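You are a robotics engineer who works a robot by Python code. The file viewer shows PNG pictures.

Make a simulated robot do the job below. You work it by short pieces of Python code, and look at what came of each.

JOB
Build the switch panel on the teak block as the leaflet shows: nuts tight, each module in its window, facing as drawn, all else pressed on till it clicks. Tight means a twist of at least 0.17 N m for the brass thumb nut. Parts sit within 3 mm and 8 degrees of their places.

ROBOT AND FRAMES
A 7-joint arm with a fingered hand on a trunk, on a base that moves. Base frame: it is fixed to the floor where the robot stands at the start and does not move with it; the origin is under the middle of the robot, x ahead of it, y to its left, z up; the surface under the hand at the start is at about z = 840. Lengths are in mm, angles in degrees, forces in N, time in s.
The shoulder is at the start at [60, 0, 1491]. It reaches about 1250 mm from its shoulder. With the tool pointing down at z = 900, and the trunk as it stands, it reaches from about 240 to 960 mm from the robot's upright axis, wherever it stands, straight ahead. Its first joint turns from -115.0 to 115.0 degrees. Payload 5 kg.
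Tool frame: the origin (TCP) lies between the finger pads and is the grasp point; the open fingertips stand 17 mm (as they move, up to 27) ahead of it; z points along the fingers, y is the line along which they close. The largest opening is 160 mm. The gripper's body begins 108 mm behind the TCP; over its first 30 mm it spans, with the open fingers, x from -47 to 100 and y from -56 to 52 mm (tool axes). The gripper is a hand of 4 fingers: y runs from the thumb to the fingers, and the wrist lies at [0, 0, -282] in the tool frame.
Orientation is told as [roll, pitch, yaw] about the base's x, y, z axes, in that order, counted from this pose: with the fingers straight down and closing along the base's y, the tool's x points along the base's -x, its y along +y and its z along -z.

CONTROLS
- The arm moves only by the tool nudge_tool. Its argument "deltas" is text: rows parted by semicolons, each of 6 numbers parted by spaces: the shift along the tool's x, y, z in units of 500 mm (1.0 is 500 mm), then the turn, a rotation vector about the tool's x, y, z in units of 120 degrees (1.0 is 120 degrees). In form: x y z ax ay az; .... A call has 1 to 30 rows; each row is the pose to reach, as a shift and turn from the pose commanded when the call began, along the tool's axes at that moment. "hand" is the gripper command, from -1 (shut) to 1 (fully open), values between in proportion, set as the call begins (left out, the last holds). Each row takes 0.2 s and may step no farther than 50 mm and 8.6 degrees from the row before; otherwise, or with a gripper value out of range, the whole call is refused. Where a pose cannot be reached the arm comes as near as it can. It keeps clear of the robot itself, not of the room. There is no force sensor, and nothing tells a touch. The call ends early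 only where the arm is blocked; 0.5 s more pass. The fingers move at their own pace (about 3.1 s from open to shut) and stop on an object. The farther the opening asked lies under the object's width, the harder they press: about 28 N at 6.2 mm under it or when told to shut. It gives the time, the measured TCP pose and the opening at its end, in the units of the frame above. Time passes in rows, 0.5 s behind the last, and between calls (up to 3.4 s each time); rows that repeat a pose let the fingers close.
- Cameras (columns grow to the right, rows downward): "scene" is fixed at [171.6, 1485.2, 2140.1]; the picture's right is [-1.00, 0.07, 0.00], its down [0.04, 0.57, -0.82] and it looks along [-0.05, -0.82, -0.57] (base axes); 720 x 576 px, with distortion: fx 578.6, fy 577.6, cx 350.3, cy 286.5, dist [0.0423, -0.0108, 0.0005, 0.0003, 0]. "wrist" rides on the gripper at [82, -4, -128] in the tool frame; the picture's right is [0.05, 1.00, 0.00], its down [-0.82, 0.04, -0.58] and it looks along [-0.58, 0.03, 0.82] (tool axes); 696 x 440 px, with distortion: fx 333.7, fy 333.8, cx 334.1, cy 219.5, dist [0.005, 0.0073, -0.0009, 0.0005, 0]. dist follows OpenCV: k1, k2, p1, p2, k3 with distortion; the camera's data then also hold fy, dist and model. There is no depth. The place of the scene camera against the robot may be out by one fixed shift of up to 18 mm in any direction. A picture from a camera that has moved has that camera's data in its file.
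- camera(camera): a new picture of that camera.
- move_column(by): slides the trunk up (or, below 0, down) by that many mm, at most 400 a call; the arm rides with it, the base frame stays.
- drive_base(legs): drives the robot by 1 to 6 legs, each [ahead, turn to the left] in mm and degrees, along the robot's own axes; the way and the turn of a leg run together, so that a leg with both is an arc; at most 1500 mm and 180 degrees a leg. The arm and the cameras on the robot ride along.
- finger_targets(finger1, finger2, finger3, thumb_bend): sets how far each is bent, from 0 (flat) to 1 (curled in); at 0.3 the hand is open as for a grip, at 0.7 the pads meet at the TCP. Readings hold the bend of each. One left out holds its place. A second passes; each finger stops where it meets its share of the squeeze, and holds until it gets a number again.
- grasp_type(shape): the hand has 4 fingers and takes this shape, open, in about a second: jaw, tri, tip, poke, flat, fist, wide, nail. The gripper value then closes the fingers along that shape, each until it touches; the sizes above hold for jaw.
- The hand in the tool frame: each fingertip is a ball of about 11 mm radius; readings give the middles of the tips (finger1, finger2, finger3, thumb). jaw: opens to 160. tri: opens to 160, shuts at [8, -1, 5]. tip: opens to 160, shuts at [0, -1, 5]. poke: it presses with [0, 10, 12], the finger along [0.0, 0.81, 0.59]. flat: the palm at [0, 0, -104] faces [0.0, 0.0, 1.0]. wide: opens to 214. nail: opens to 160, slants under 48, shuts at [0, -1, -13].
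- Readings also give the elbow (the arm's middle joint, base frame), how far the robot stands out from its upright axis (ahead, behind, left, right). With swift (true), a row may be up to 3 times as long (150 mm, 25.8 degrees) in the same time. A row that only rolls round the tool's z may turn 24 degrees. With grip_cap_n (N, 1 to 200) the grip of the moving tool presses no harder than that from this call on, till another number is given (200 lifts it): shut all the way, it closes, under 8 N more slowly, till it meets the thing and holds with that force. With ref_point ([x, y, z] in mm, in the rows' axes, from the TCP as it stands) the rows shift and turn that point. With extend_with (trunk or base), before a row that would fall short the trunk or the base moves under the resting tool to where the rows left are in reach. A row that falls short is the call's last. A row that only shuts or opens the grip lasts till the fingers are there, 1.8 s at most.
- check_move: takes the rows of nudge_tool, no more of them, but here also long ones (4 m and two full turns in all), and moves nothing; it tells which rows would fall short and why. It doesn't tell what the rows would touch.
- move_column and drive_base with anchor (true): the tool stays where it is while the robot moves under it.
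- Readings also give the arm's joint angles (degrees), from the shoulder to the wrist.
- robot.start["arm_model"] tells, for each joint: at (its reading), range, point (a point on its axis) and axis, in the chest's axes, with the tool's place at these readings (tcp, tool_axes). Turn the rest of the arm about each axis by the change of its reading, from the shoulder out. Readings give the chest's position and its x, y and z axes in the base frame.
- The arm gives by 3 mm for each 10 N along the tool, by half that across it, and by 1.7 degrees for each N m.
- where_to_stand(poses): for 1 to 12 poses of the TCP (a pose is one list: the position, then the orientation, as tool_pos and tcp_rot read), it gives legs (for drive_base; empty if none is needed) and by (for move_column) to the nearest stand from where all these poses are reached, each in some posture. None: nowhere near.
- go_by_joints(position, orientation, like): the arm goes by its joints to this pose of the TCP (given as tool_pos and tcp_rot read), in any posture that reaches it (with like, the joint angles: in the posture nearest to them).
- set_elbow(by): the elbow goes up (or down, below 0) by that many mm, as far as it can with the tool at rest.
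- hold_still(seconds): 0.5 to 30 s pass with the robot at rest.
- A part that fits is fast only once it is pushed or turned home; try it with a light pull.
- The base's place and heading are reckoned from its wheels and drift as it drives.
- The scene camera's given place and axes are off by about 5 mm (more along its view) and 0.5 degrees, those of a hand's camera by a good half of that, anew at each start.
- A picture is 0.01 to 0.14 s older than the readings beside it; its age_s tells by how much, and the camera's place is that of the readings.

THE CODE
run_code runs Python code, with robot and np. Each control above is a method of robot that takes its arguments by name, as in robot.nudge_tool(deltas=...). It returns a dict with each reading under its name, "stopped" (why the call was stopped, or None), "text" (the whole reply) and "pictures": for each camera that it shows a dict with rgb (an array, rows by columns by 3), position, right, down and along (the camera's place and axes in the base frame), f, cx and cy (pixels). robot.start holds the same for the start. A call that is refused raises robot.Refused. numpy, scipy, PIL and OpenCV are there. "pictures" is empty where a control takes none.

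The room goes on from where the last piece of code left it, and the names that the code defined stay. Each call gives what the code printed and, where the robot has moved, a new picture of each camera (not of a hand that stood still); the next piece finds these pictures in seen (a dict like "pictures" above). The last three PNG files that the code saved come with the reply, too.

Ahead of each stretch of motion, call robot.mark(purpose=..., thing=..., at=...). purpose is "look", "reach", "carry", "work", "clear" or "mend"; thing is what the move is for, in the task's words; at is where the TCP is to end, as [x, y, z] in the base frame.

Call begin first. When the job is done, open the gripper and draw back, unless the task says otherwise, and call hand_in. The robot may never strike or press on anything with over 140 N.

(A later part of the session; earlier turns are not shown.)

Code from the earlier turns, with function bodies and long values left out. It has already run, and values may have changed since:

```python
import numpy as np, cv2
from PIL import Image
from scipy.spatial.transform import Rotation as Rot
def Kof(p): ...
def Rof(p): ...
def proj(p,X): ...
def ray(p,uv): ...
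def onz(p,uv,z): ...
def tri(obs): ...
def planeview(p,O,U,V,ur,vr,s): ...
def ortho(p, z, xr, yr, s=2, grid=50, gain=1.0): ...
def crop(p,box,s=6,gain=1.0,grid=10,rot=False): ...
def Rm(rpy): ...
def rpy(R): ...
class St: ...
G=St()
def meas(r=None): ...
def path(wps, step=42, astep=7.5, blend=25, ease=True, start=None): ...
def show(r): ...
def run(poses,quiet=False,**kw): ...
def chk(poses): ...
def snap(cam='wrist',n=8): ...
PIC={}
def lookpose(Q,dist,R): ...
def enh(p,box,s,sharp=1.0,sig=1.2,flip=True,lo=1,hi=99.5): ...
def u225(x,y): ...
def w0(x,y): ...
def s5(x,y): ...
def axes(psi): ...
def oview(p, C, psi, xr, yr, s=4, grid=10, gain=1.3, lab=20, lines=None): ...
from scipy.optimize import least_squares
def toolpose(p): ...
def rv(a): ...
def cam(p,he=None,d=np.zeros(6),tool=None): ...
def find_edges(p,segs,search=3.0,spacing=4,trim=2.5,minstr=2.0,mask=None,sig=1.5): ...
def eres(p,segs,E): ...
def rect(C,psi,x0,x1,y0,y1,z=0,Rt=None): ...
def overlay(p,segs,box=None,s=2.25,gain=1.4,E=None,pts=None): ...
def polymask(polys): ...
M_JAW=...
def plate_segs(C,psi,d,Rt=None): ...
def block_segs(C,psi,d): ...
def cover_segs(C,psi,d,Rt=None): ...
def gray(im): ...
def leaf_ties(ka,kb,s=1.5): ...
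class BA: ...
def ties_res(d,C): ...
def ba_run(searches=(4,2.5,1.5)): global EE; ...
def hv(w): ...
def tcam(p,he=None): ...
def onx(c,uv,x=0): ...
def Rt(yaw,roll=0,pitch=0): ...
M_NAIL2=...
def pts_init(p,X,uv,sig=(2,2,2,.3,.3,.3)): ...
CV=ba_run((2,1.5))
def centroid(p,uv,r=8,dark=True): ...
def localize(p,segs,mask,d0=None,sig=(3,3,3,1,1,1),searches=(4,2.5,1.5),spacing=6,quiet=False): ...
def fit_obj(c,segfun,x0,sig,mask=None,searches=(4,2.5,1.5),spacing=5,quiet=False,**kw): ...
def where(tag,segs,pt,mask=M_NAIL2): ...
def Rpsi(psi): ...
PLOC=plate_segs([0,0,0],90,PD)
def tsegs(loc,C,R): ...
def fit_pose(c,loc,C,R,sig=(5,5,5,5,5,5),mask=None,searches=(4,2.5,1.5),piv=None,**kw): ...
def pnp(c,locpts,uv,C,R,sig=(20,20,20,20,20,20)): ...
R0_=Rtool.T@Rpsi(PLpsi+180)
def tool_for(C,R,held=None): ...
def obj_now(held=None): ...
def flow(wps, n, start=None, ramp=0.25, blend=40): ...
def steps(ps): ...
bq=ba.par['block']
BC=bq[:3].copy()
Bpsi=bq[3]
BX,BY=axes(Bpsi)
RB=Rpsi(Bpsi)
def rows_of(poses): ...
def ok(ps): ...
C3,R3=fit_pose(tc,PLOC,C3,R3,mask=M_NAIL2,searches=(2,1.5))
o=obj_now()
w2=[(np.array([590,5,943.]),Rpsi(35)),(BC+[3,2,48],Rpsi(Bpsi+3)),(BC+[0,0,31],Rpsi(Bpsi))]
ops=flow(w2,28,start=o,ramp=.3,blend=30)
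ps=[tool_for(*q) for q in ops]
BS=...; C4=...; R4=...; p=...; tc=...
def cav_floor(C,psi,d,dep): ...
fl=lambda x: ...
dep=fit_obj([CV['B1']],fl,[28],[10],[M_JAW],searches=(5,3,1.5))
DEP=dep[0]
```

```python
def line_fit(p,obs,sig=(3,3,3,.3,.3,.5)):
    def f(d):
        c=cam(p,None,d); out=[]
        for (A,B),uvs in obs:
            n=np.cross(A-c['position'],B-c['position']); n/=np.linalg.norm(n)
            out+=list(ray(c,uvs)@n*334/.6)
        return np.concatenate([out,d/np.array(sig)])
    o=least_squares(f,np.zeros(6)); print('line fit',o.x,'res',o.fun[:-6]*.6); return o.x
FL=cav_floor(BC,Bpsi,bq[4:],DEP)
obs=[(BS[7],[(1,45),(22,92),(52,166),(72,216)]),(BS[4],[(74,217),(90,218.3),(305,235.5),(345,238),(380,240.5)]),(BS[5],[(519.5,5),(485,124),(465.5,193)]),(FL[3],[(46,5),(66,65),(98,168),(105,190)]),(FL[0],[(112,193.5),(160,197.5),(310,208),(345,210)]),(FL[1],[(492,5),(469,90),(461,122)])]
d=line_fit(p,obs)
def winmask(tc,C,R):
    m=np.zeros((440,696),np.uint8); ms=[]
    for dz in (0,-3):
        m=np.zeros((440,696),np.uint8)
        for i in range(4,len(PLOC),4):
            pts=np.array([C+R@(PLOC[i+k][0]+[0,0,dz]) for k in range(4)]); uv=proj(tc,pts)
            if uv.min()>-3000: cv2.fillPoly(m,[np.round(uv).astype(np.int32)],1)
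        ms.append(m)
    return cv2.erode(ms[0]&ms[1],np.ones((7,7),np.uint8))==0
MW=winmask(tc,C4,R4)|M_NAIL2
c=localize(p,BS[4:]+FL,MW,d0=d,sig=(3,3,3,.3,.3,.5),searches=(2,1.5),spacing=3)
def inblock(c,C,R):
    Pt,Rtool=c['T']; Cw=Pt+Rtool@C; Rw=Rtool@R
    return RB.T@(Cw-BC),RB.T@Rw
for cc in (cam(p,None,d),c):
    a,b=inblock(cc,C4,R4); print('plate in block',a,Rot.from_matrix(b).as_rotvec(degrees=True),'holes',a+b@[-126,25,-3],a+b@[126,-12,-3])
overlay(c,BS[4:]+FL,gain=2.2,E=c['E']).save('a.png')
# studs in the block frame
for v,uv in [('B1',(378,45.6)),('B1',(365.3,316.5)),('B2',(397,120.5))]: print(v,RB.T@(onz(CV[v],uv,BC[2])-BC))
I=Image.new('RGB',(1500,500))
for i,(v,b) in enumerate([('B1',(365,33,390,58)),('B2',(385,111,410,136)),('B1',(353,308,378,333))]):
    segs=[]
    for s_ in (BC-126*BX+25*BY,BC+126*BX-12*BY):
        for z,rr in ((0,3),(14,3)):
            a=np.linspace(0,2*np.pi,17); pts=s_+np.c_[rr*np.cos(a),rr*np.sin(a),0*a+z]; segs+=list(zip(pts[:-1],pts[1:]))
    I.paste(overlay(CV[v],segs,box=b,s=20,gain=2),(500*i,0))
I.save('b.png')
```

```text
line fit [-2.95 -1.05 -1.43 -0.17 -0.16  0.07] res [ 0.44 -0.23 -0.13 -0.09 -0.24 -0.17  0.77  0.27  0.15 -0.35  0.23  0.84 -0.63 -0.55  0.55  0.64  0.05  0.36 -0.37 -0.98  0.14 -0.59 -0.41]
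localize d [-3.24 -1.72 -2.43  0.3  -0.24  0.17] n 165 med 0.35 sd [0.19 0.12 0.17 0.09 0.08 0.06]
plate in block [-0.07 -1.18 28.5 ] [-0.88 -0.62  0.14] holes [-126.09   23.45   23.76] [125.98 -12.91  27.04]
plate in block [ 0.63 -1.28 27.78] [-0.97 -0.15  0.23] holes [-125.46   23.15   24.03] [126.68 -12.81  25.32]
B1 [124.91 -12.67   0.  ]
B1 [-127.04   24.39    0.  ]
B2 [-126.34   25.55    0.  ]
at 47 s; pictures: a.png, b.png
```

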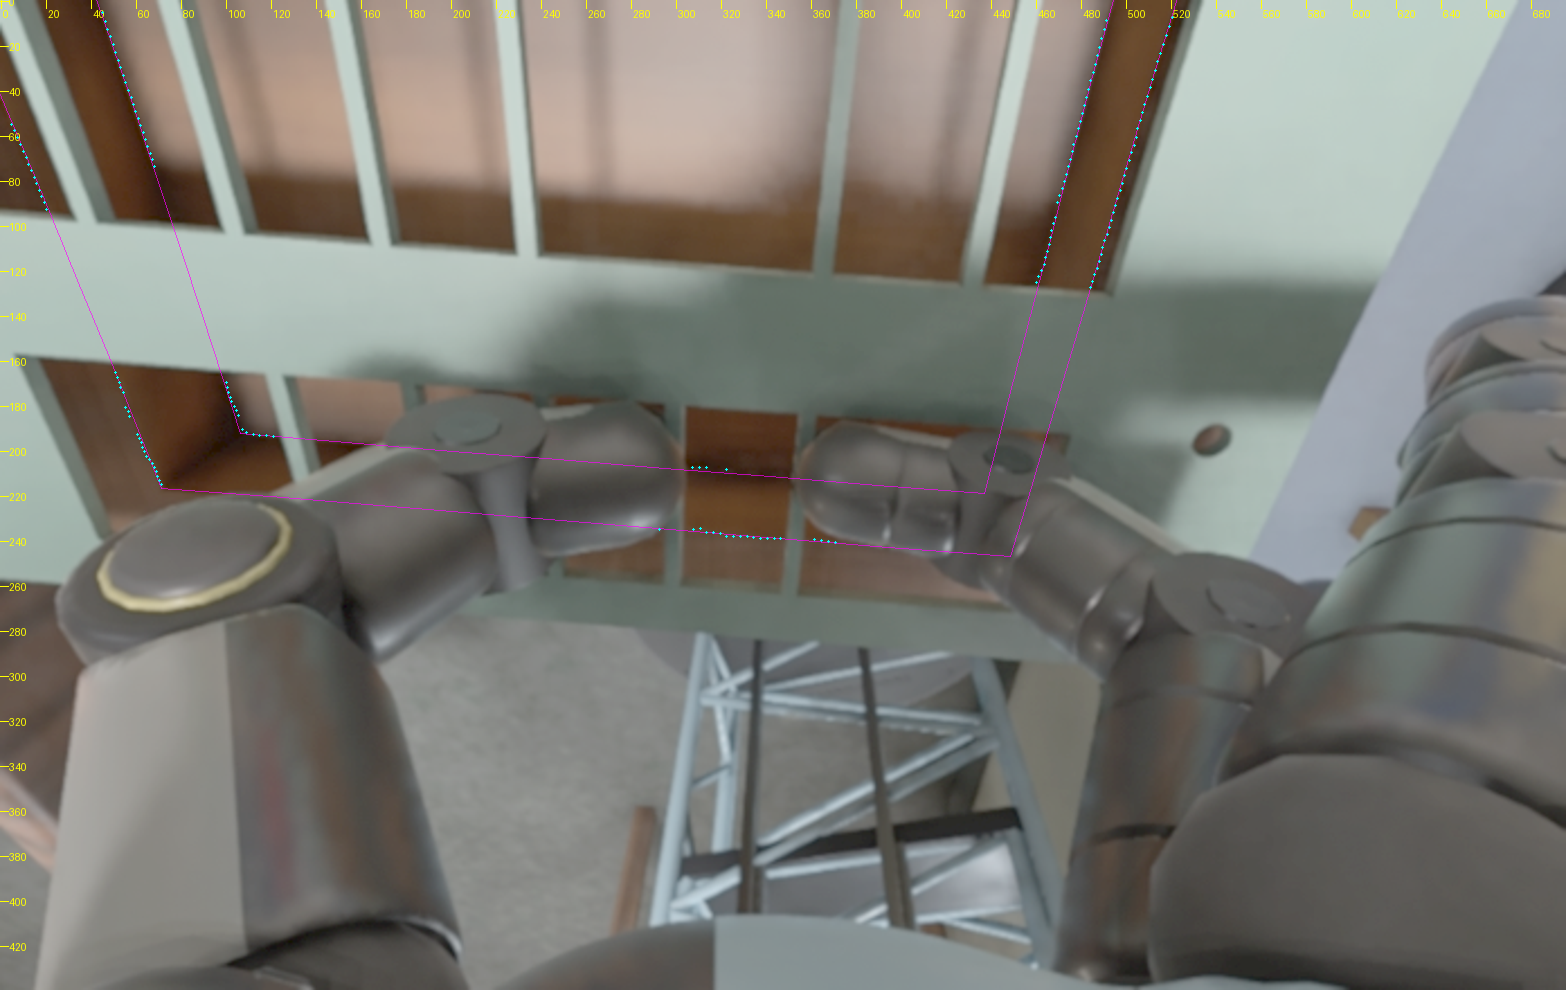

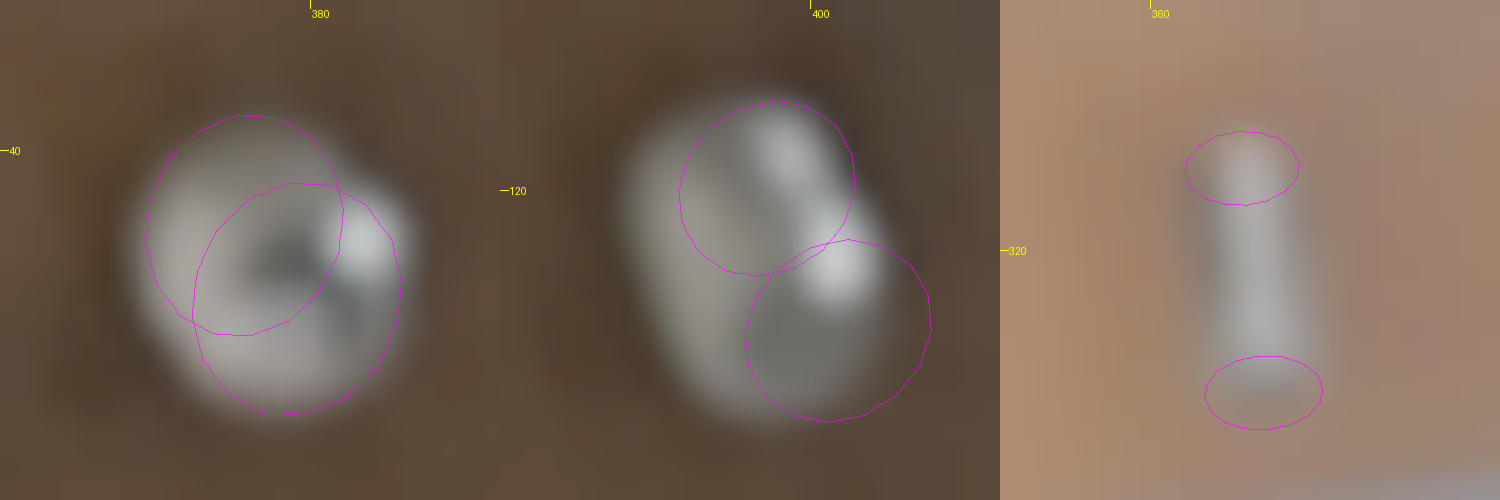

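```python
def split(segs,L=40):
    out=[]
    for a,b in segs:
        n=max(int(np.ceil(np.linalg.norm(b-a)/L)),1)
        out+=[(a+(b-a)*i/n,a+(b-a)*(i+1)/n) for i in range(n)]
    return out
def corr(c,held,Cw,Rw):
    # commanded tool pose that brings the held object to (Cw,Rw), given the camera-measured tool pose c['T']
    Pt,Rtool=c['T']; P2,R2=tool_for(Cw,Rw,held)
    return G.P+(P2-Pt),R2@Rtool.T@G.R
c=localize(p,BS[4:]+FL,MW,d0=d,sig=(3,3,3,.1,.1,.3),searches=(2,1.5),spacing=3)
a,b=inblock(c,C4,R4); print('plate in block',a,Rot.from_matrix(b).as_rotvec(degrees=True))
HELD=(C4,R4)
P,R=corr(c,HELD,BC+[0,0,19.5],RB); print(P-G.P)
r=run(flow([(P,R)],5,ramp=.5))
def plate_state(tag,d0):
    global HELD
    p=PIC[tag]=snap('wrist',16); tc=tcam(p)
    HELD=fit_pose(tc,PLOC,*HELD,mask=M_NAIL2,searches=(2.5,1.5))
    MW=winmask(tc,*HELD)|M_NAIL2
    c=localize(p,BS[4:]+FL,MW,d0=d0,sig=(3,3,3,.1,.1,.3),searches=(4,2.5,1.5),spacing=3)
    a,b=inblock(c,*HELD); print('plate in block',a,Rot.from_matrix(b).as_rotvec(degrees=True),'holes',a+b@[-126,25,-3],a+b@[126,-12,-3])
    overlay(c,BS[4:]+FL,gain=2.2,E=c['E']).save('a.png')
    return c
c=plate_state('C3',c['d'])
def circ(C,r,R=np.eye(3),n=20):
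    a=np.linspace(0,2*np.pi,n+1); pts=np.array(C)+np.c_[r*np.cos(a),r*np.sin(a),0*a]@R.T; return list(zip(pts[:-1],pts[1:]))
SL=BC-126*BX+25*BY; SR=BC+126*BX-12*BY
overlay(c,circ(SR+[0,0,14],3)+circ(SR,3),box=(510,170,565,215),s=18,gain=2).save('b.png')
```

```text
localize d [-2.94 -1.53 -2.11  0.13 -0.15  0.22] n 168 med 0.36 sd [0.15 0.11 0.13 0.07 0.06 0.05]
plate in block [ 0.33 -1.1  27.97] [-0.99 -0.34  0.28]
[ 1.01  0.09 -9.09]
t=48.3 pos [464.2, -92.3, 895.0] rot [-3.4, 5.3, 158.8] w 136.0 err [ 0.5  1.  -2.2] aerr [-0.1 -0.2  0.3] stopped None
fit [ 0.01  0.02 -0.03 -0.08 -0.01  0.01] n [631] med [0.13] sd [0.01 0.02 0.02 0.03 0.01 0.01]
localize d [-3.64 -1.14 -2.89  0.06 -0.02  0.12] n 73 med 0.24 sd [0.18 0.15 0.18 0.1  0.1  0.12]
plate in block [ 1.17 -1.16 16.45] [-0.03 -0.1  -0.13] holes [-124.77   24.13   13.21] [127.14 -13.46  13.68]
at 48 s; pictures: scene, wrist, a.png, b.png
```

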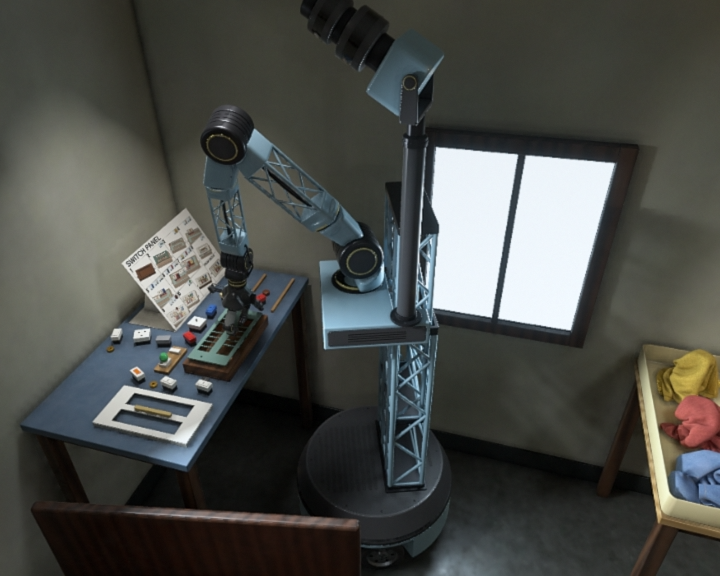

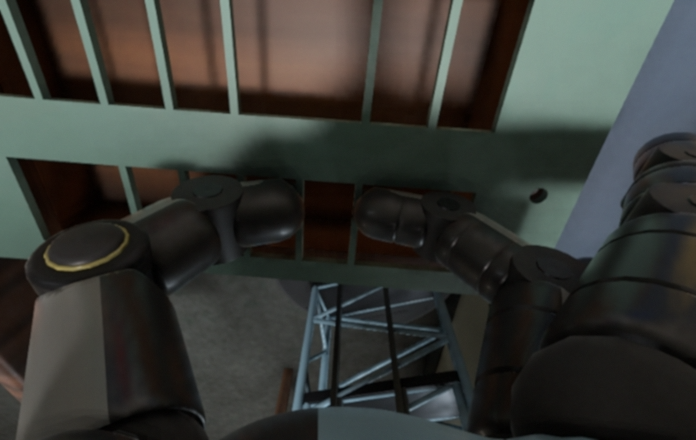

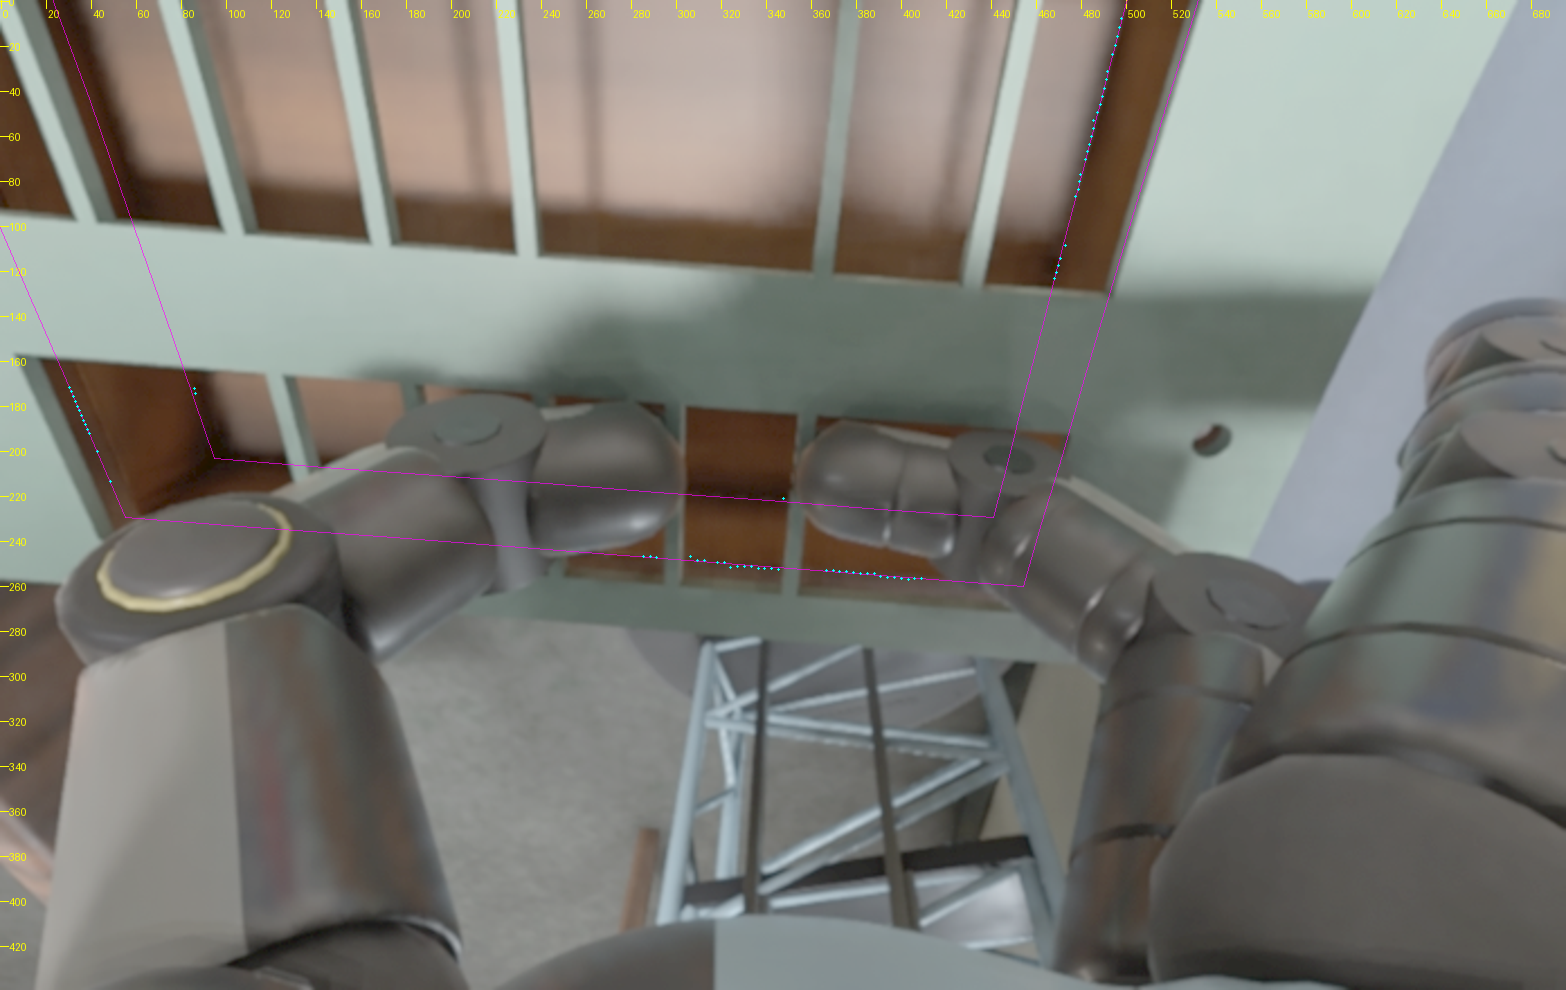

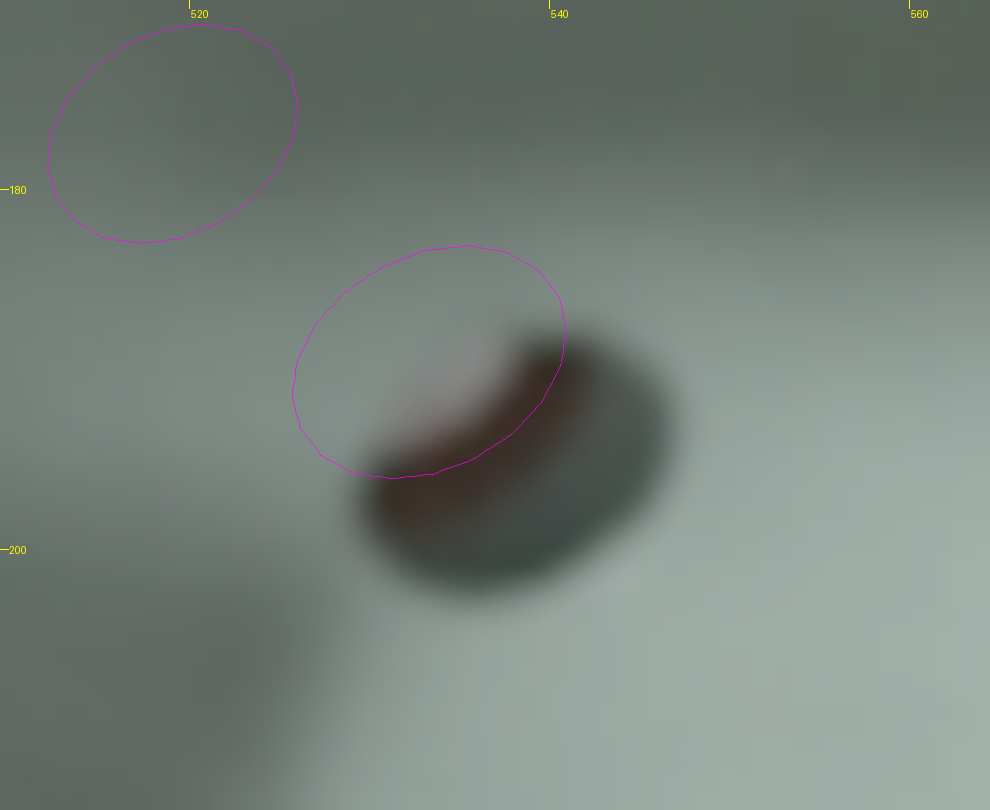

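```python
p=PIC['C3']=snap('wrist',60)
crop(p,(0,0,200,250),5.5,gain=2.8,grid=10).save('a.png')
crop(p,(270,0,560,290),4.8,gain=2.8,grid=10).save('b.png')
def circ(C,r,R=np.eye(3),n=20):
    a=np.linspace(0,2*np.pi,n+1); pts=np.array(C)+np.c_[r*np.cos(a),r*np.sin(a),0*a]@R.T; return list(zip(pts[:-1],pts[1:]))
tc=tcam(p); Ch,Rh=HELD
segs=circ(Ch+Rh@[126,-12,0],3.5,Rh)+circ(Ch+Rh@[126,-12,-3],3.5,Rh)+circ(Ch+Rh@[126,-12,-5.5],3,Rh)
overlay(tc,segs,box=(515,175,555,210),s=25,gain=2).save('c.png')
```

```text
at 48 s; pictures: a.png, b.png, c.png
```

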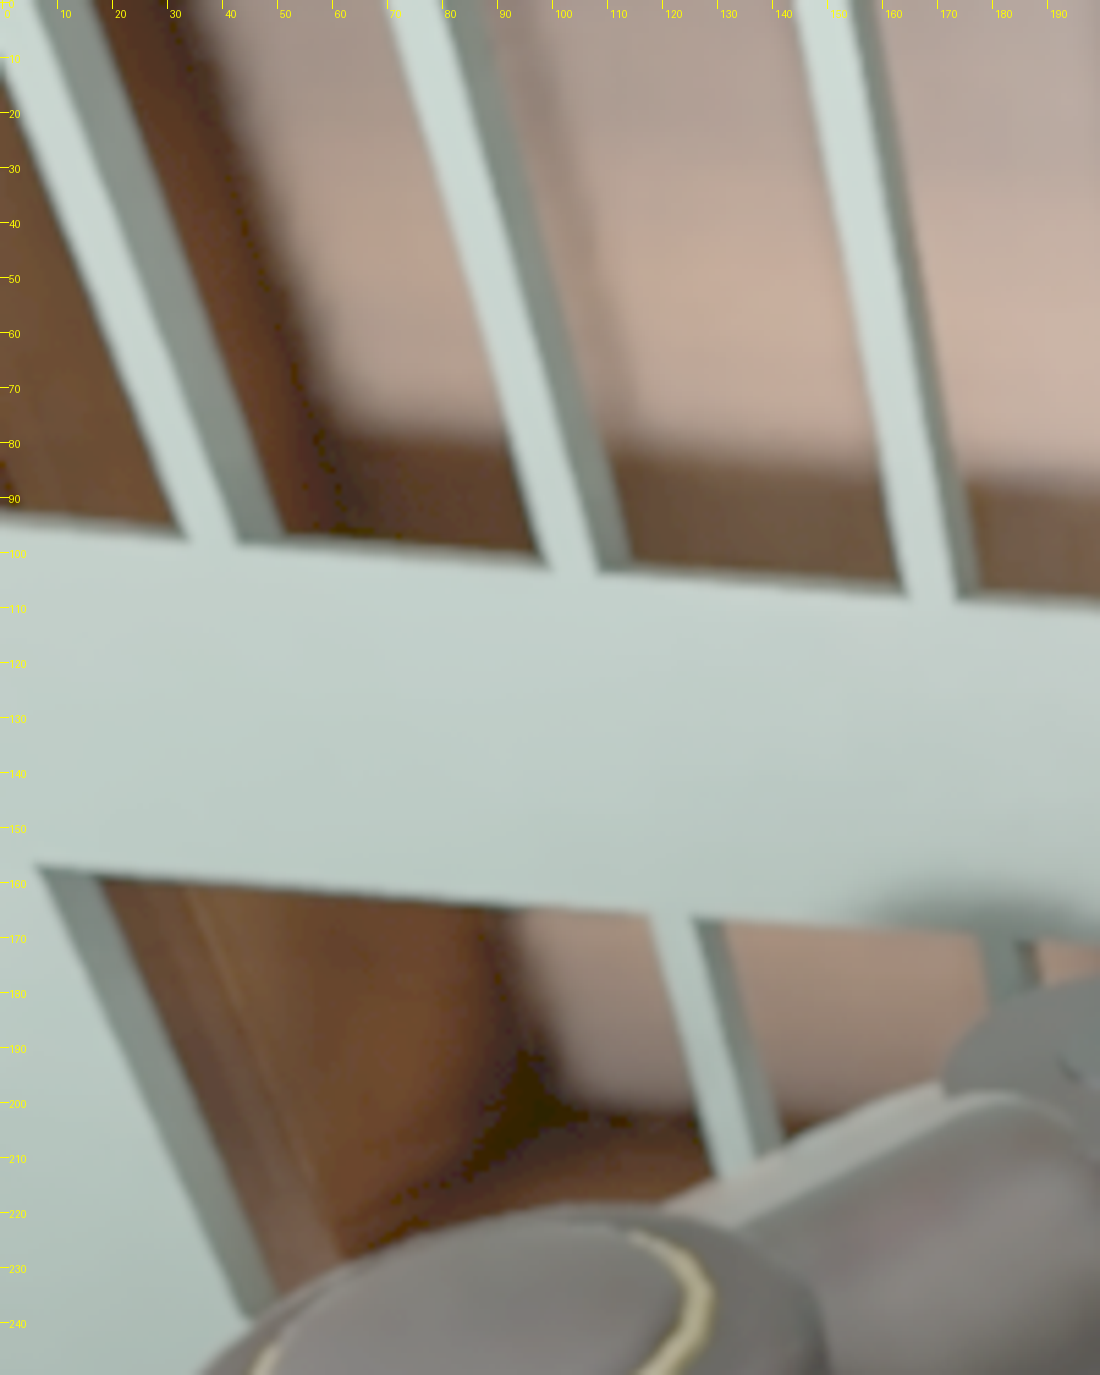

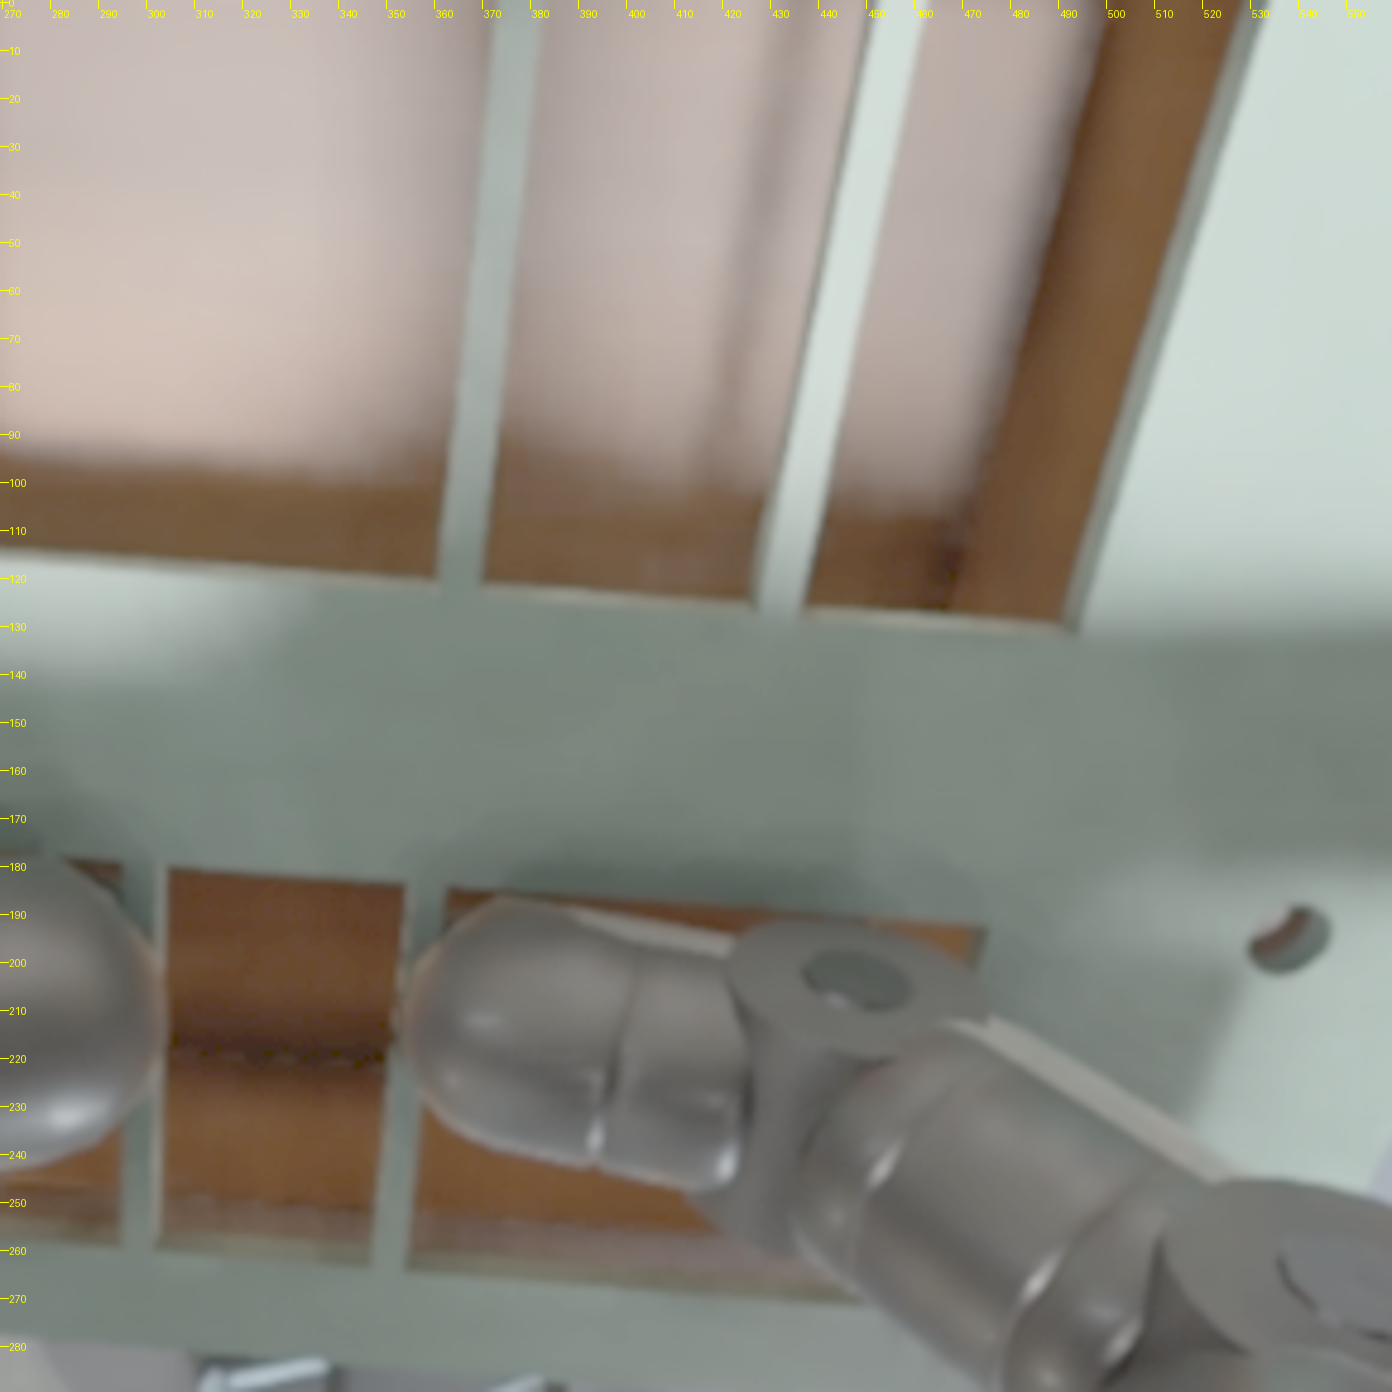

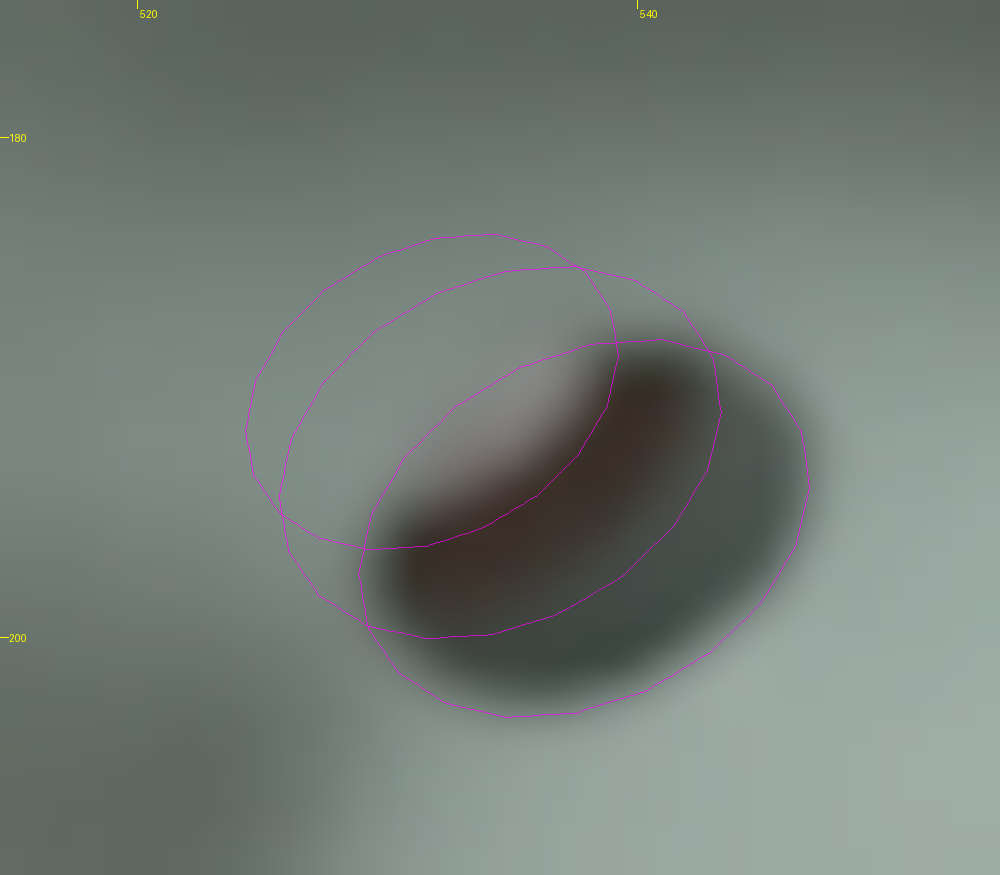

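```python
obs=[(BS[7],[(0,84),(33,162),(45,190),(62,227)]),(BS[4],[(275,247.3),(305,250),(345,252.5),(410,256.3)]),(FL[3],[(35.5,12),(59,75),(89.5,166),(98,195)]),(FL[0],[(112,204),(130,205.5),(306,217),(345,220)]),(FL[1],[(499,3),(481,75),(469,125)])]
d=line_fit(p,obs,sig=(3,3,3,.1,.1,.3)); c=cam(p,None,d)
a,b=inblock(c,*HELD); print('plate in block',a,Rot.from_matrix(b).as_rotvec(degrees=True),'holes',a+b@[-126,25,-3],a+b@[126,-12,-3])
overlay(c,circ(SR+[0,0,14],3)+circ(SR+[0,0,13],3),box=(515,175,555,210),s=25,gain=2).save('c.png')
```

```text
line fit [-1.68 -0.57 -0.16  0.1   0.04  0.09] res [ 0.53  0.77  0.67 -0.2   1.48  1.9   1.36  0.21 -0.22 -1.14 -1.05 -0.32 -0.55 -0.45 -2.3  -2.23 -0.83 -0.27  0.49]
plate in block [-0.05  0.49 19.16] [-0.11 -0.08 -0.17] holes [-125.97   25.85   15.93] [125.92 -11.89  16.37]
at 48 s; pictures: c.png
```

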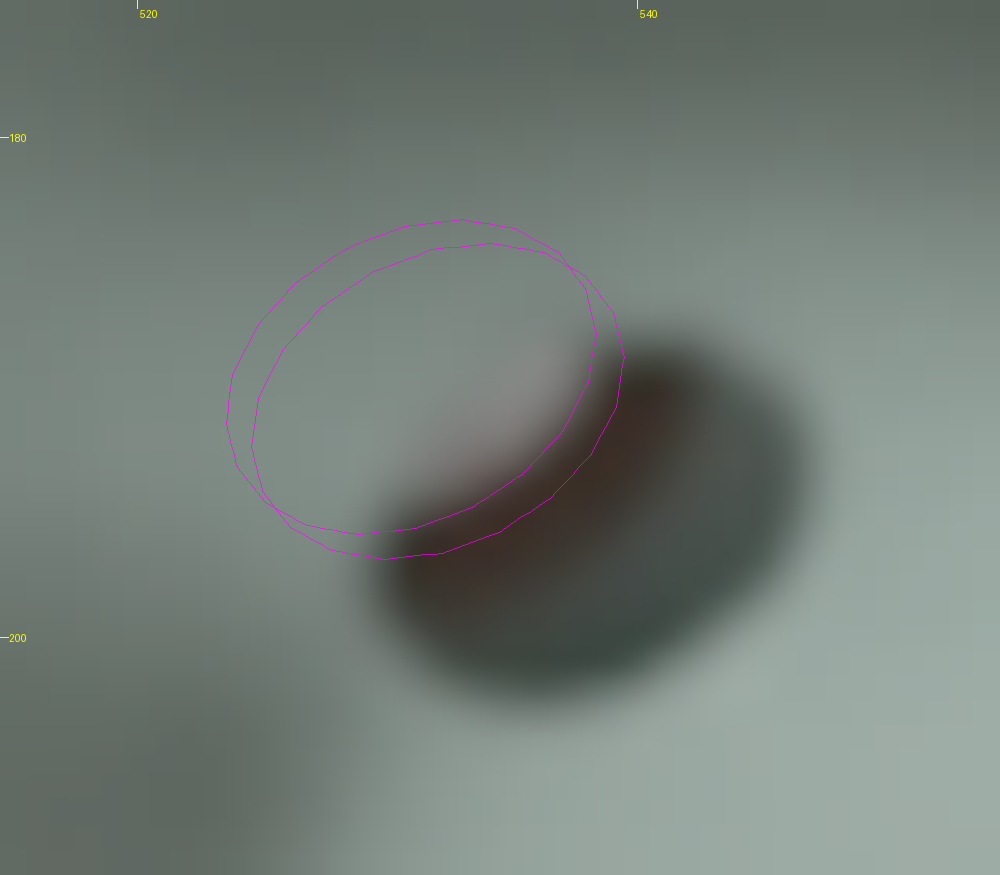

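```python
P=G.P-0.2*BY; R=rv([0,0,.08])@G.R
r=run([(P+[0,0,-dz],R) for dz in (1.5,3,4.5,6,7.5)])
p=PIC['C4']=snap('wrist',16); tc=tcam(p)
H2=fit_pose(tc,PLOC,*HELD,mask=M_NAIL2,searches=(3,2,1.5))
overlay(tc,tsegs(PLOC,*H2),gain=1.8).save('a.png')
crop(p,(510,170,570,220),15,gain=2).save('b.png')
sc=snap('scene',16); crop(sc,(180,300,280,390),11,gain=1.4).save('c.png')
```

```text
t=49.7 pos [464.8, -93.1, 889.5] rot [-3.4, 5.3, 158.8] w 136.0 err [ 1.3  0.1 -0.2] aerr [-0.1 -0.2  0.2] stopped None
fit [ 0.01  0.03  0.01 -0.05 -0.02  0.03] n [632] med [0.12] sd [0.01 0.02 0.02 0.03 0.01 0.01]
at 50 s; pictures: scene, wrist, a.png, b.png, c.png
```

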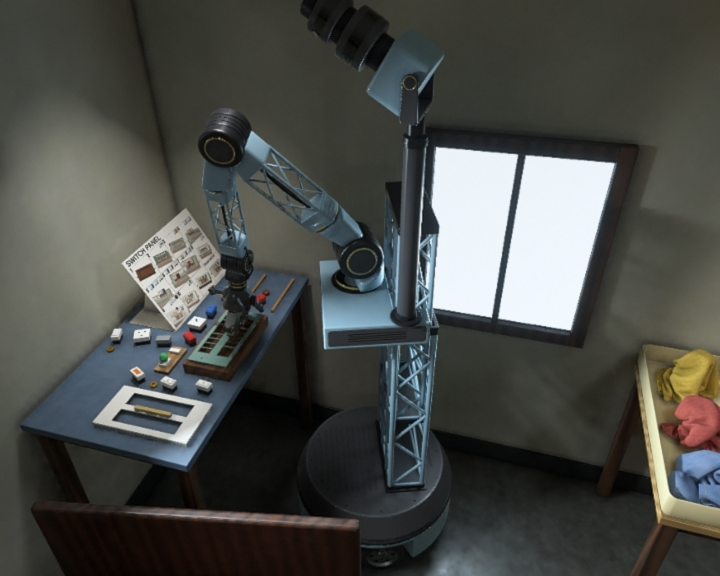

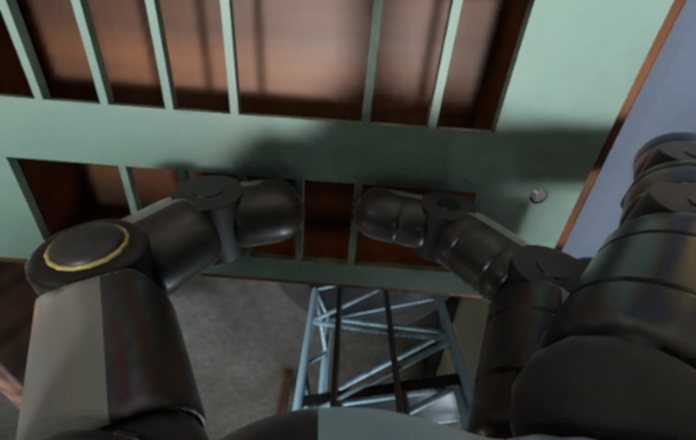

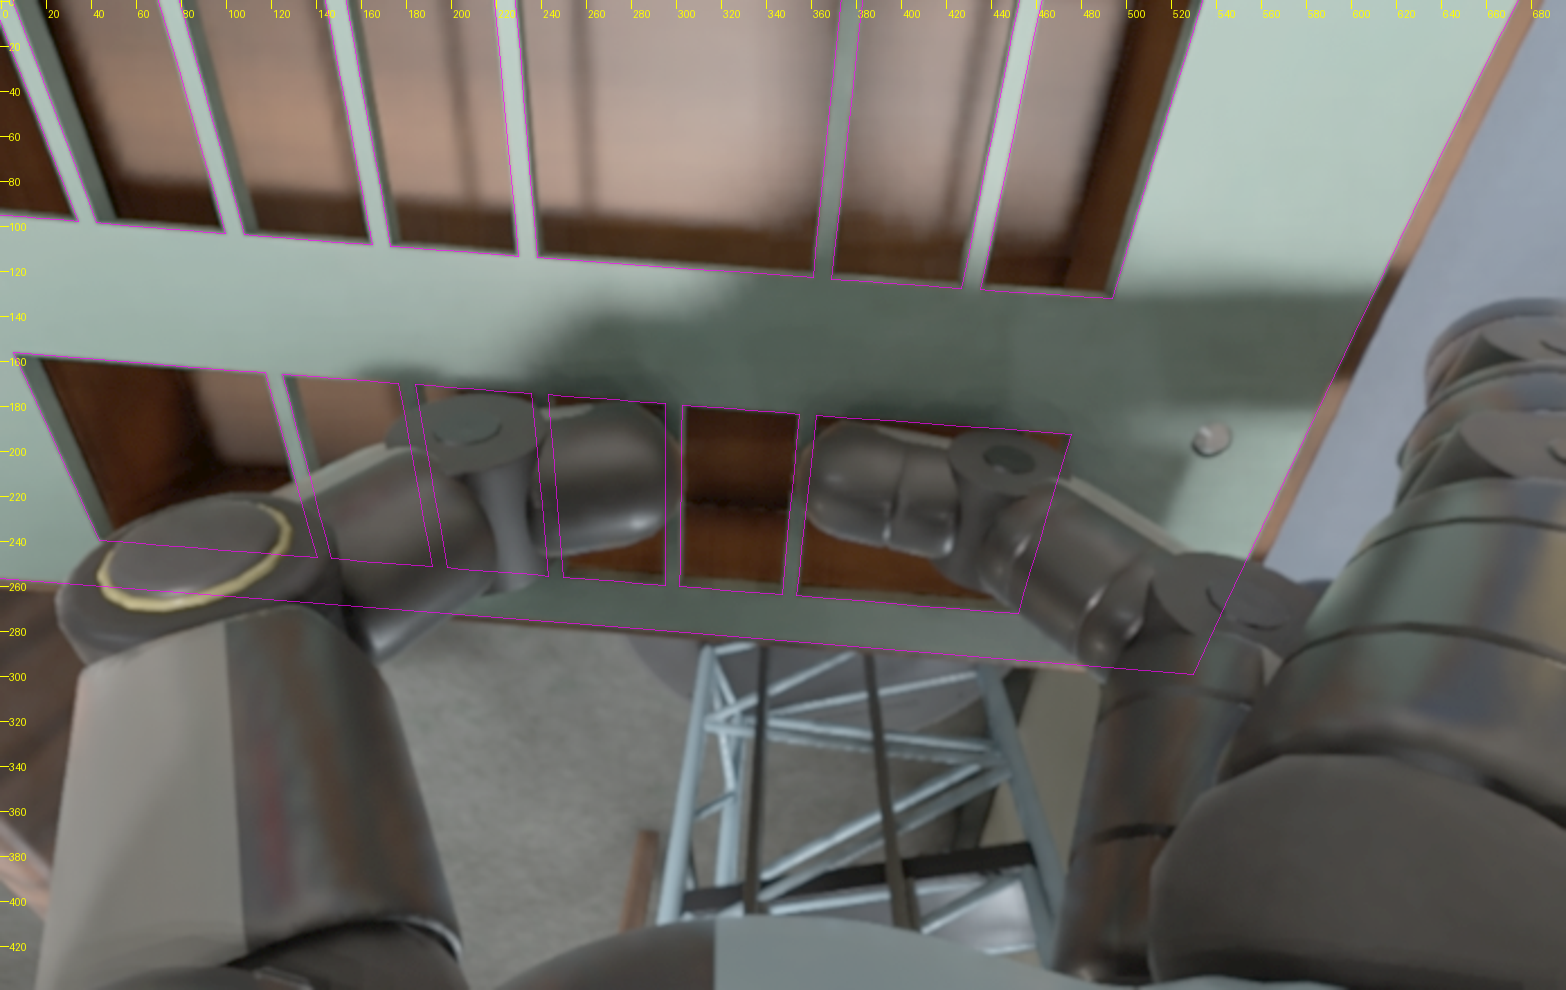

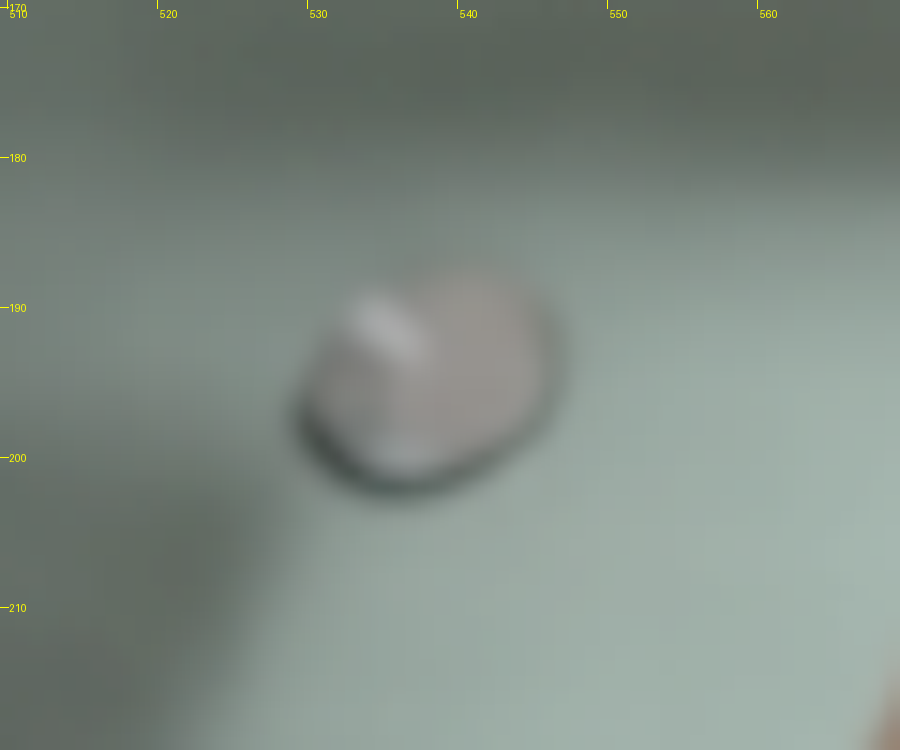

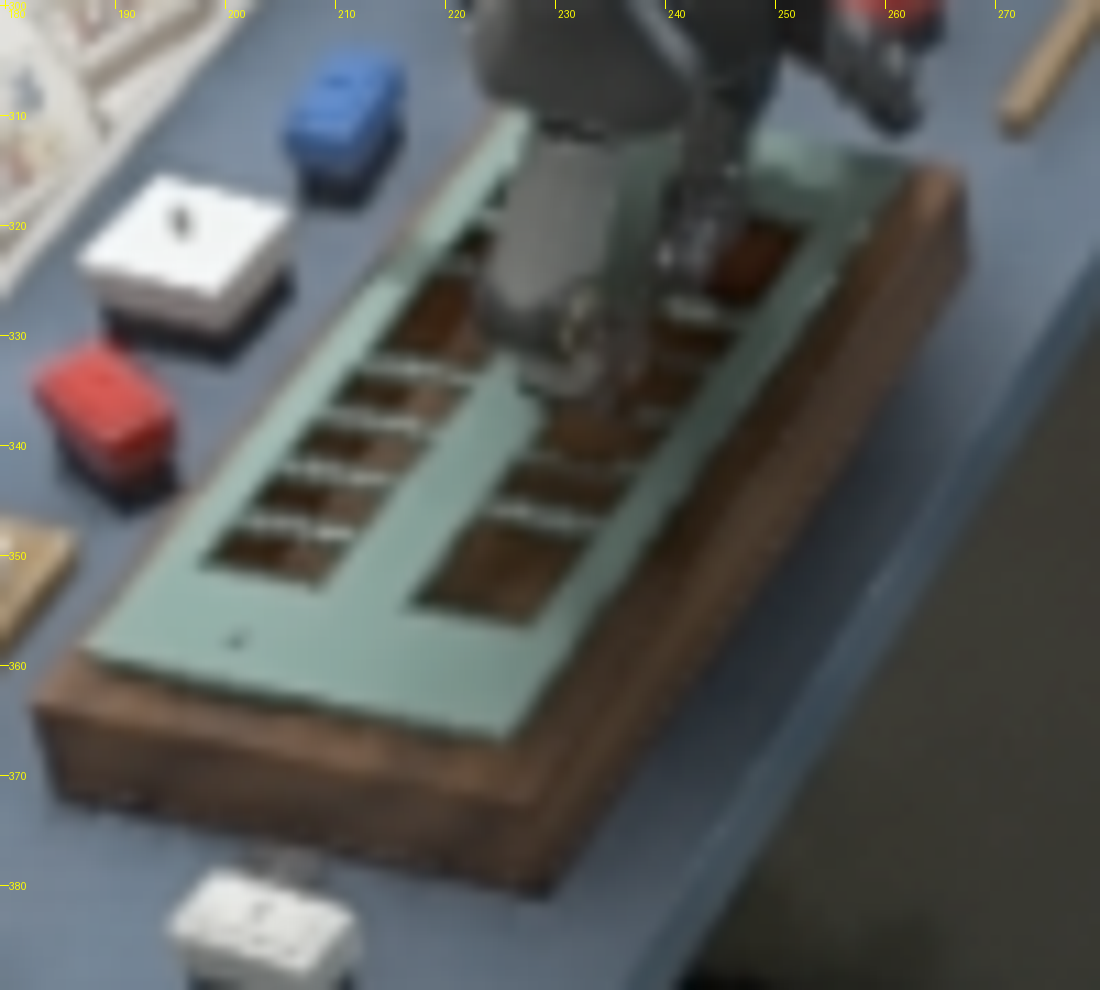

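```python
P=G.P.copy(); R=G.R.copy()
print(R@np.array([0,124,0]), R@rv([-2,0,0])@np.array([0,124,0]))
ps=[(P+[0,0,-dz],R@rv([-a,0,0])) for dz,a in ((2.5,0),(5,0.3),(7,1),(8.5,1.7),(9.3,2.2))]
r=run(ps)
p=PIC['C5']=snap('wrist',10); tc=tcam(p)
robot.mark(purpose='clear',thing='green plate',at=[float(v) for v in G.P+[0,0,40]])
r=run([(G.P,G.R)],hand=hv(28)); print(r['fingertips'])
P=G.P.copy()
r=run([(P+[0,0,dz],G.R) for dz in (4,12,26,40)])
p=PIC['C6']=snap('wrist',16)
Image.fromarray(PIC['C5']['rgb']).resize((1566,990),Image.BICUBIC).save('a.png')
sc=snap('scene',16); crop(sc,(180,300,280,390),11,gain=1.4).save('c.png')
```

```text
[ -44.54 -115.48   -7.49] [ -44.96 -115.52   -3.18]
t=51.0 pos [464.7, -91.9, 881.1] rot [-1.6, 5.3, 158.9] w 135.8 err [1.2 1.3 0.7] aerr [ 0.2 -0.3  0.3] stopped None
t=52.3 pos [463.7, -92.5, 878.7] rot [-1.6, 5.4, 158.7] w 27.3 err [ 0.2  0.7 -1.7] aerr [ 0.2 -0.4  0.1] stopped None
[[29.1, 124.9, -14.3], [-0.1, 23.7, -11.5], [-29.9, 125.4, -15.2], [0.3, -27.3, -13.4]]
t=53.6 pos [462.0, -94.2, 918.5] rot [-1.6, 5.4, 158.7] w 27.5 err [-1.5 -1.  -1.9] aerr [ 0.2 -0.4  0.1] stopped None
at 54 s; pictures: scene, wrist, a.png, c.png
```

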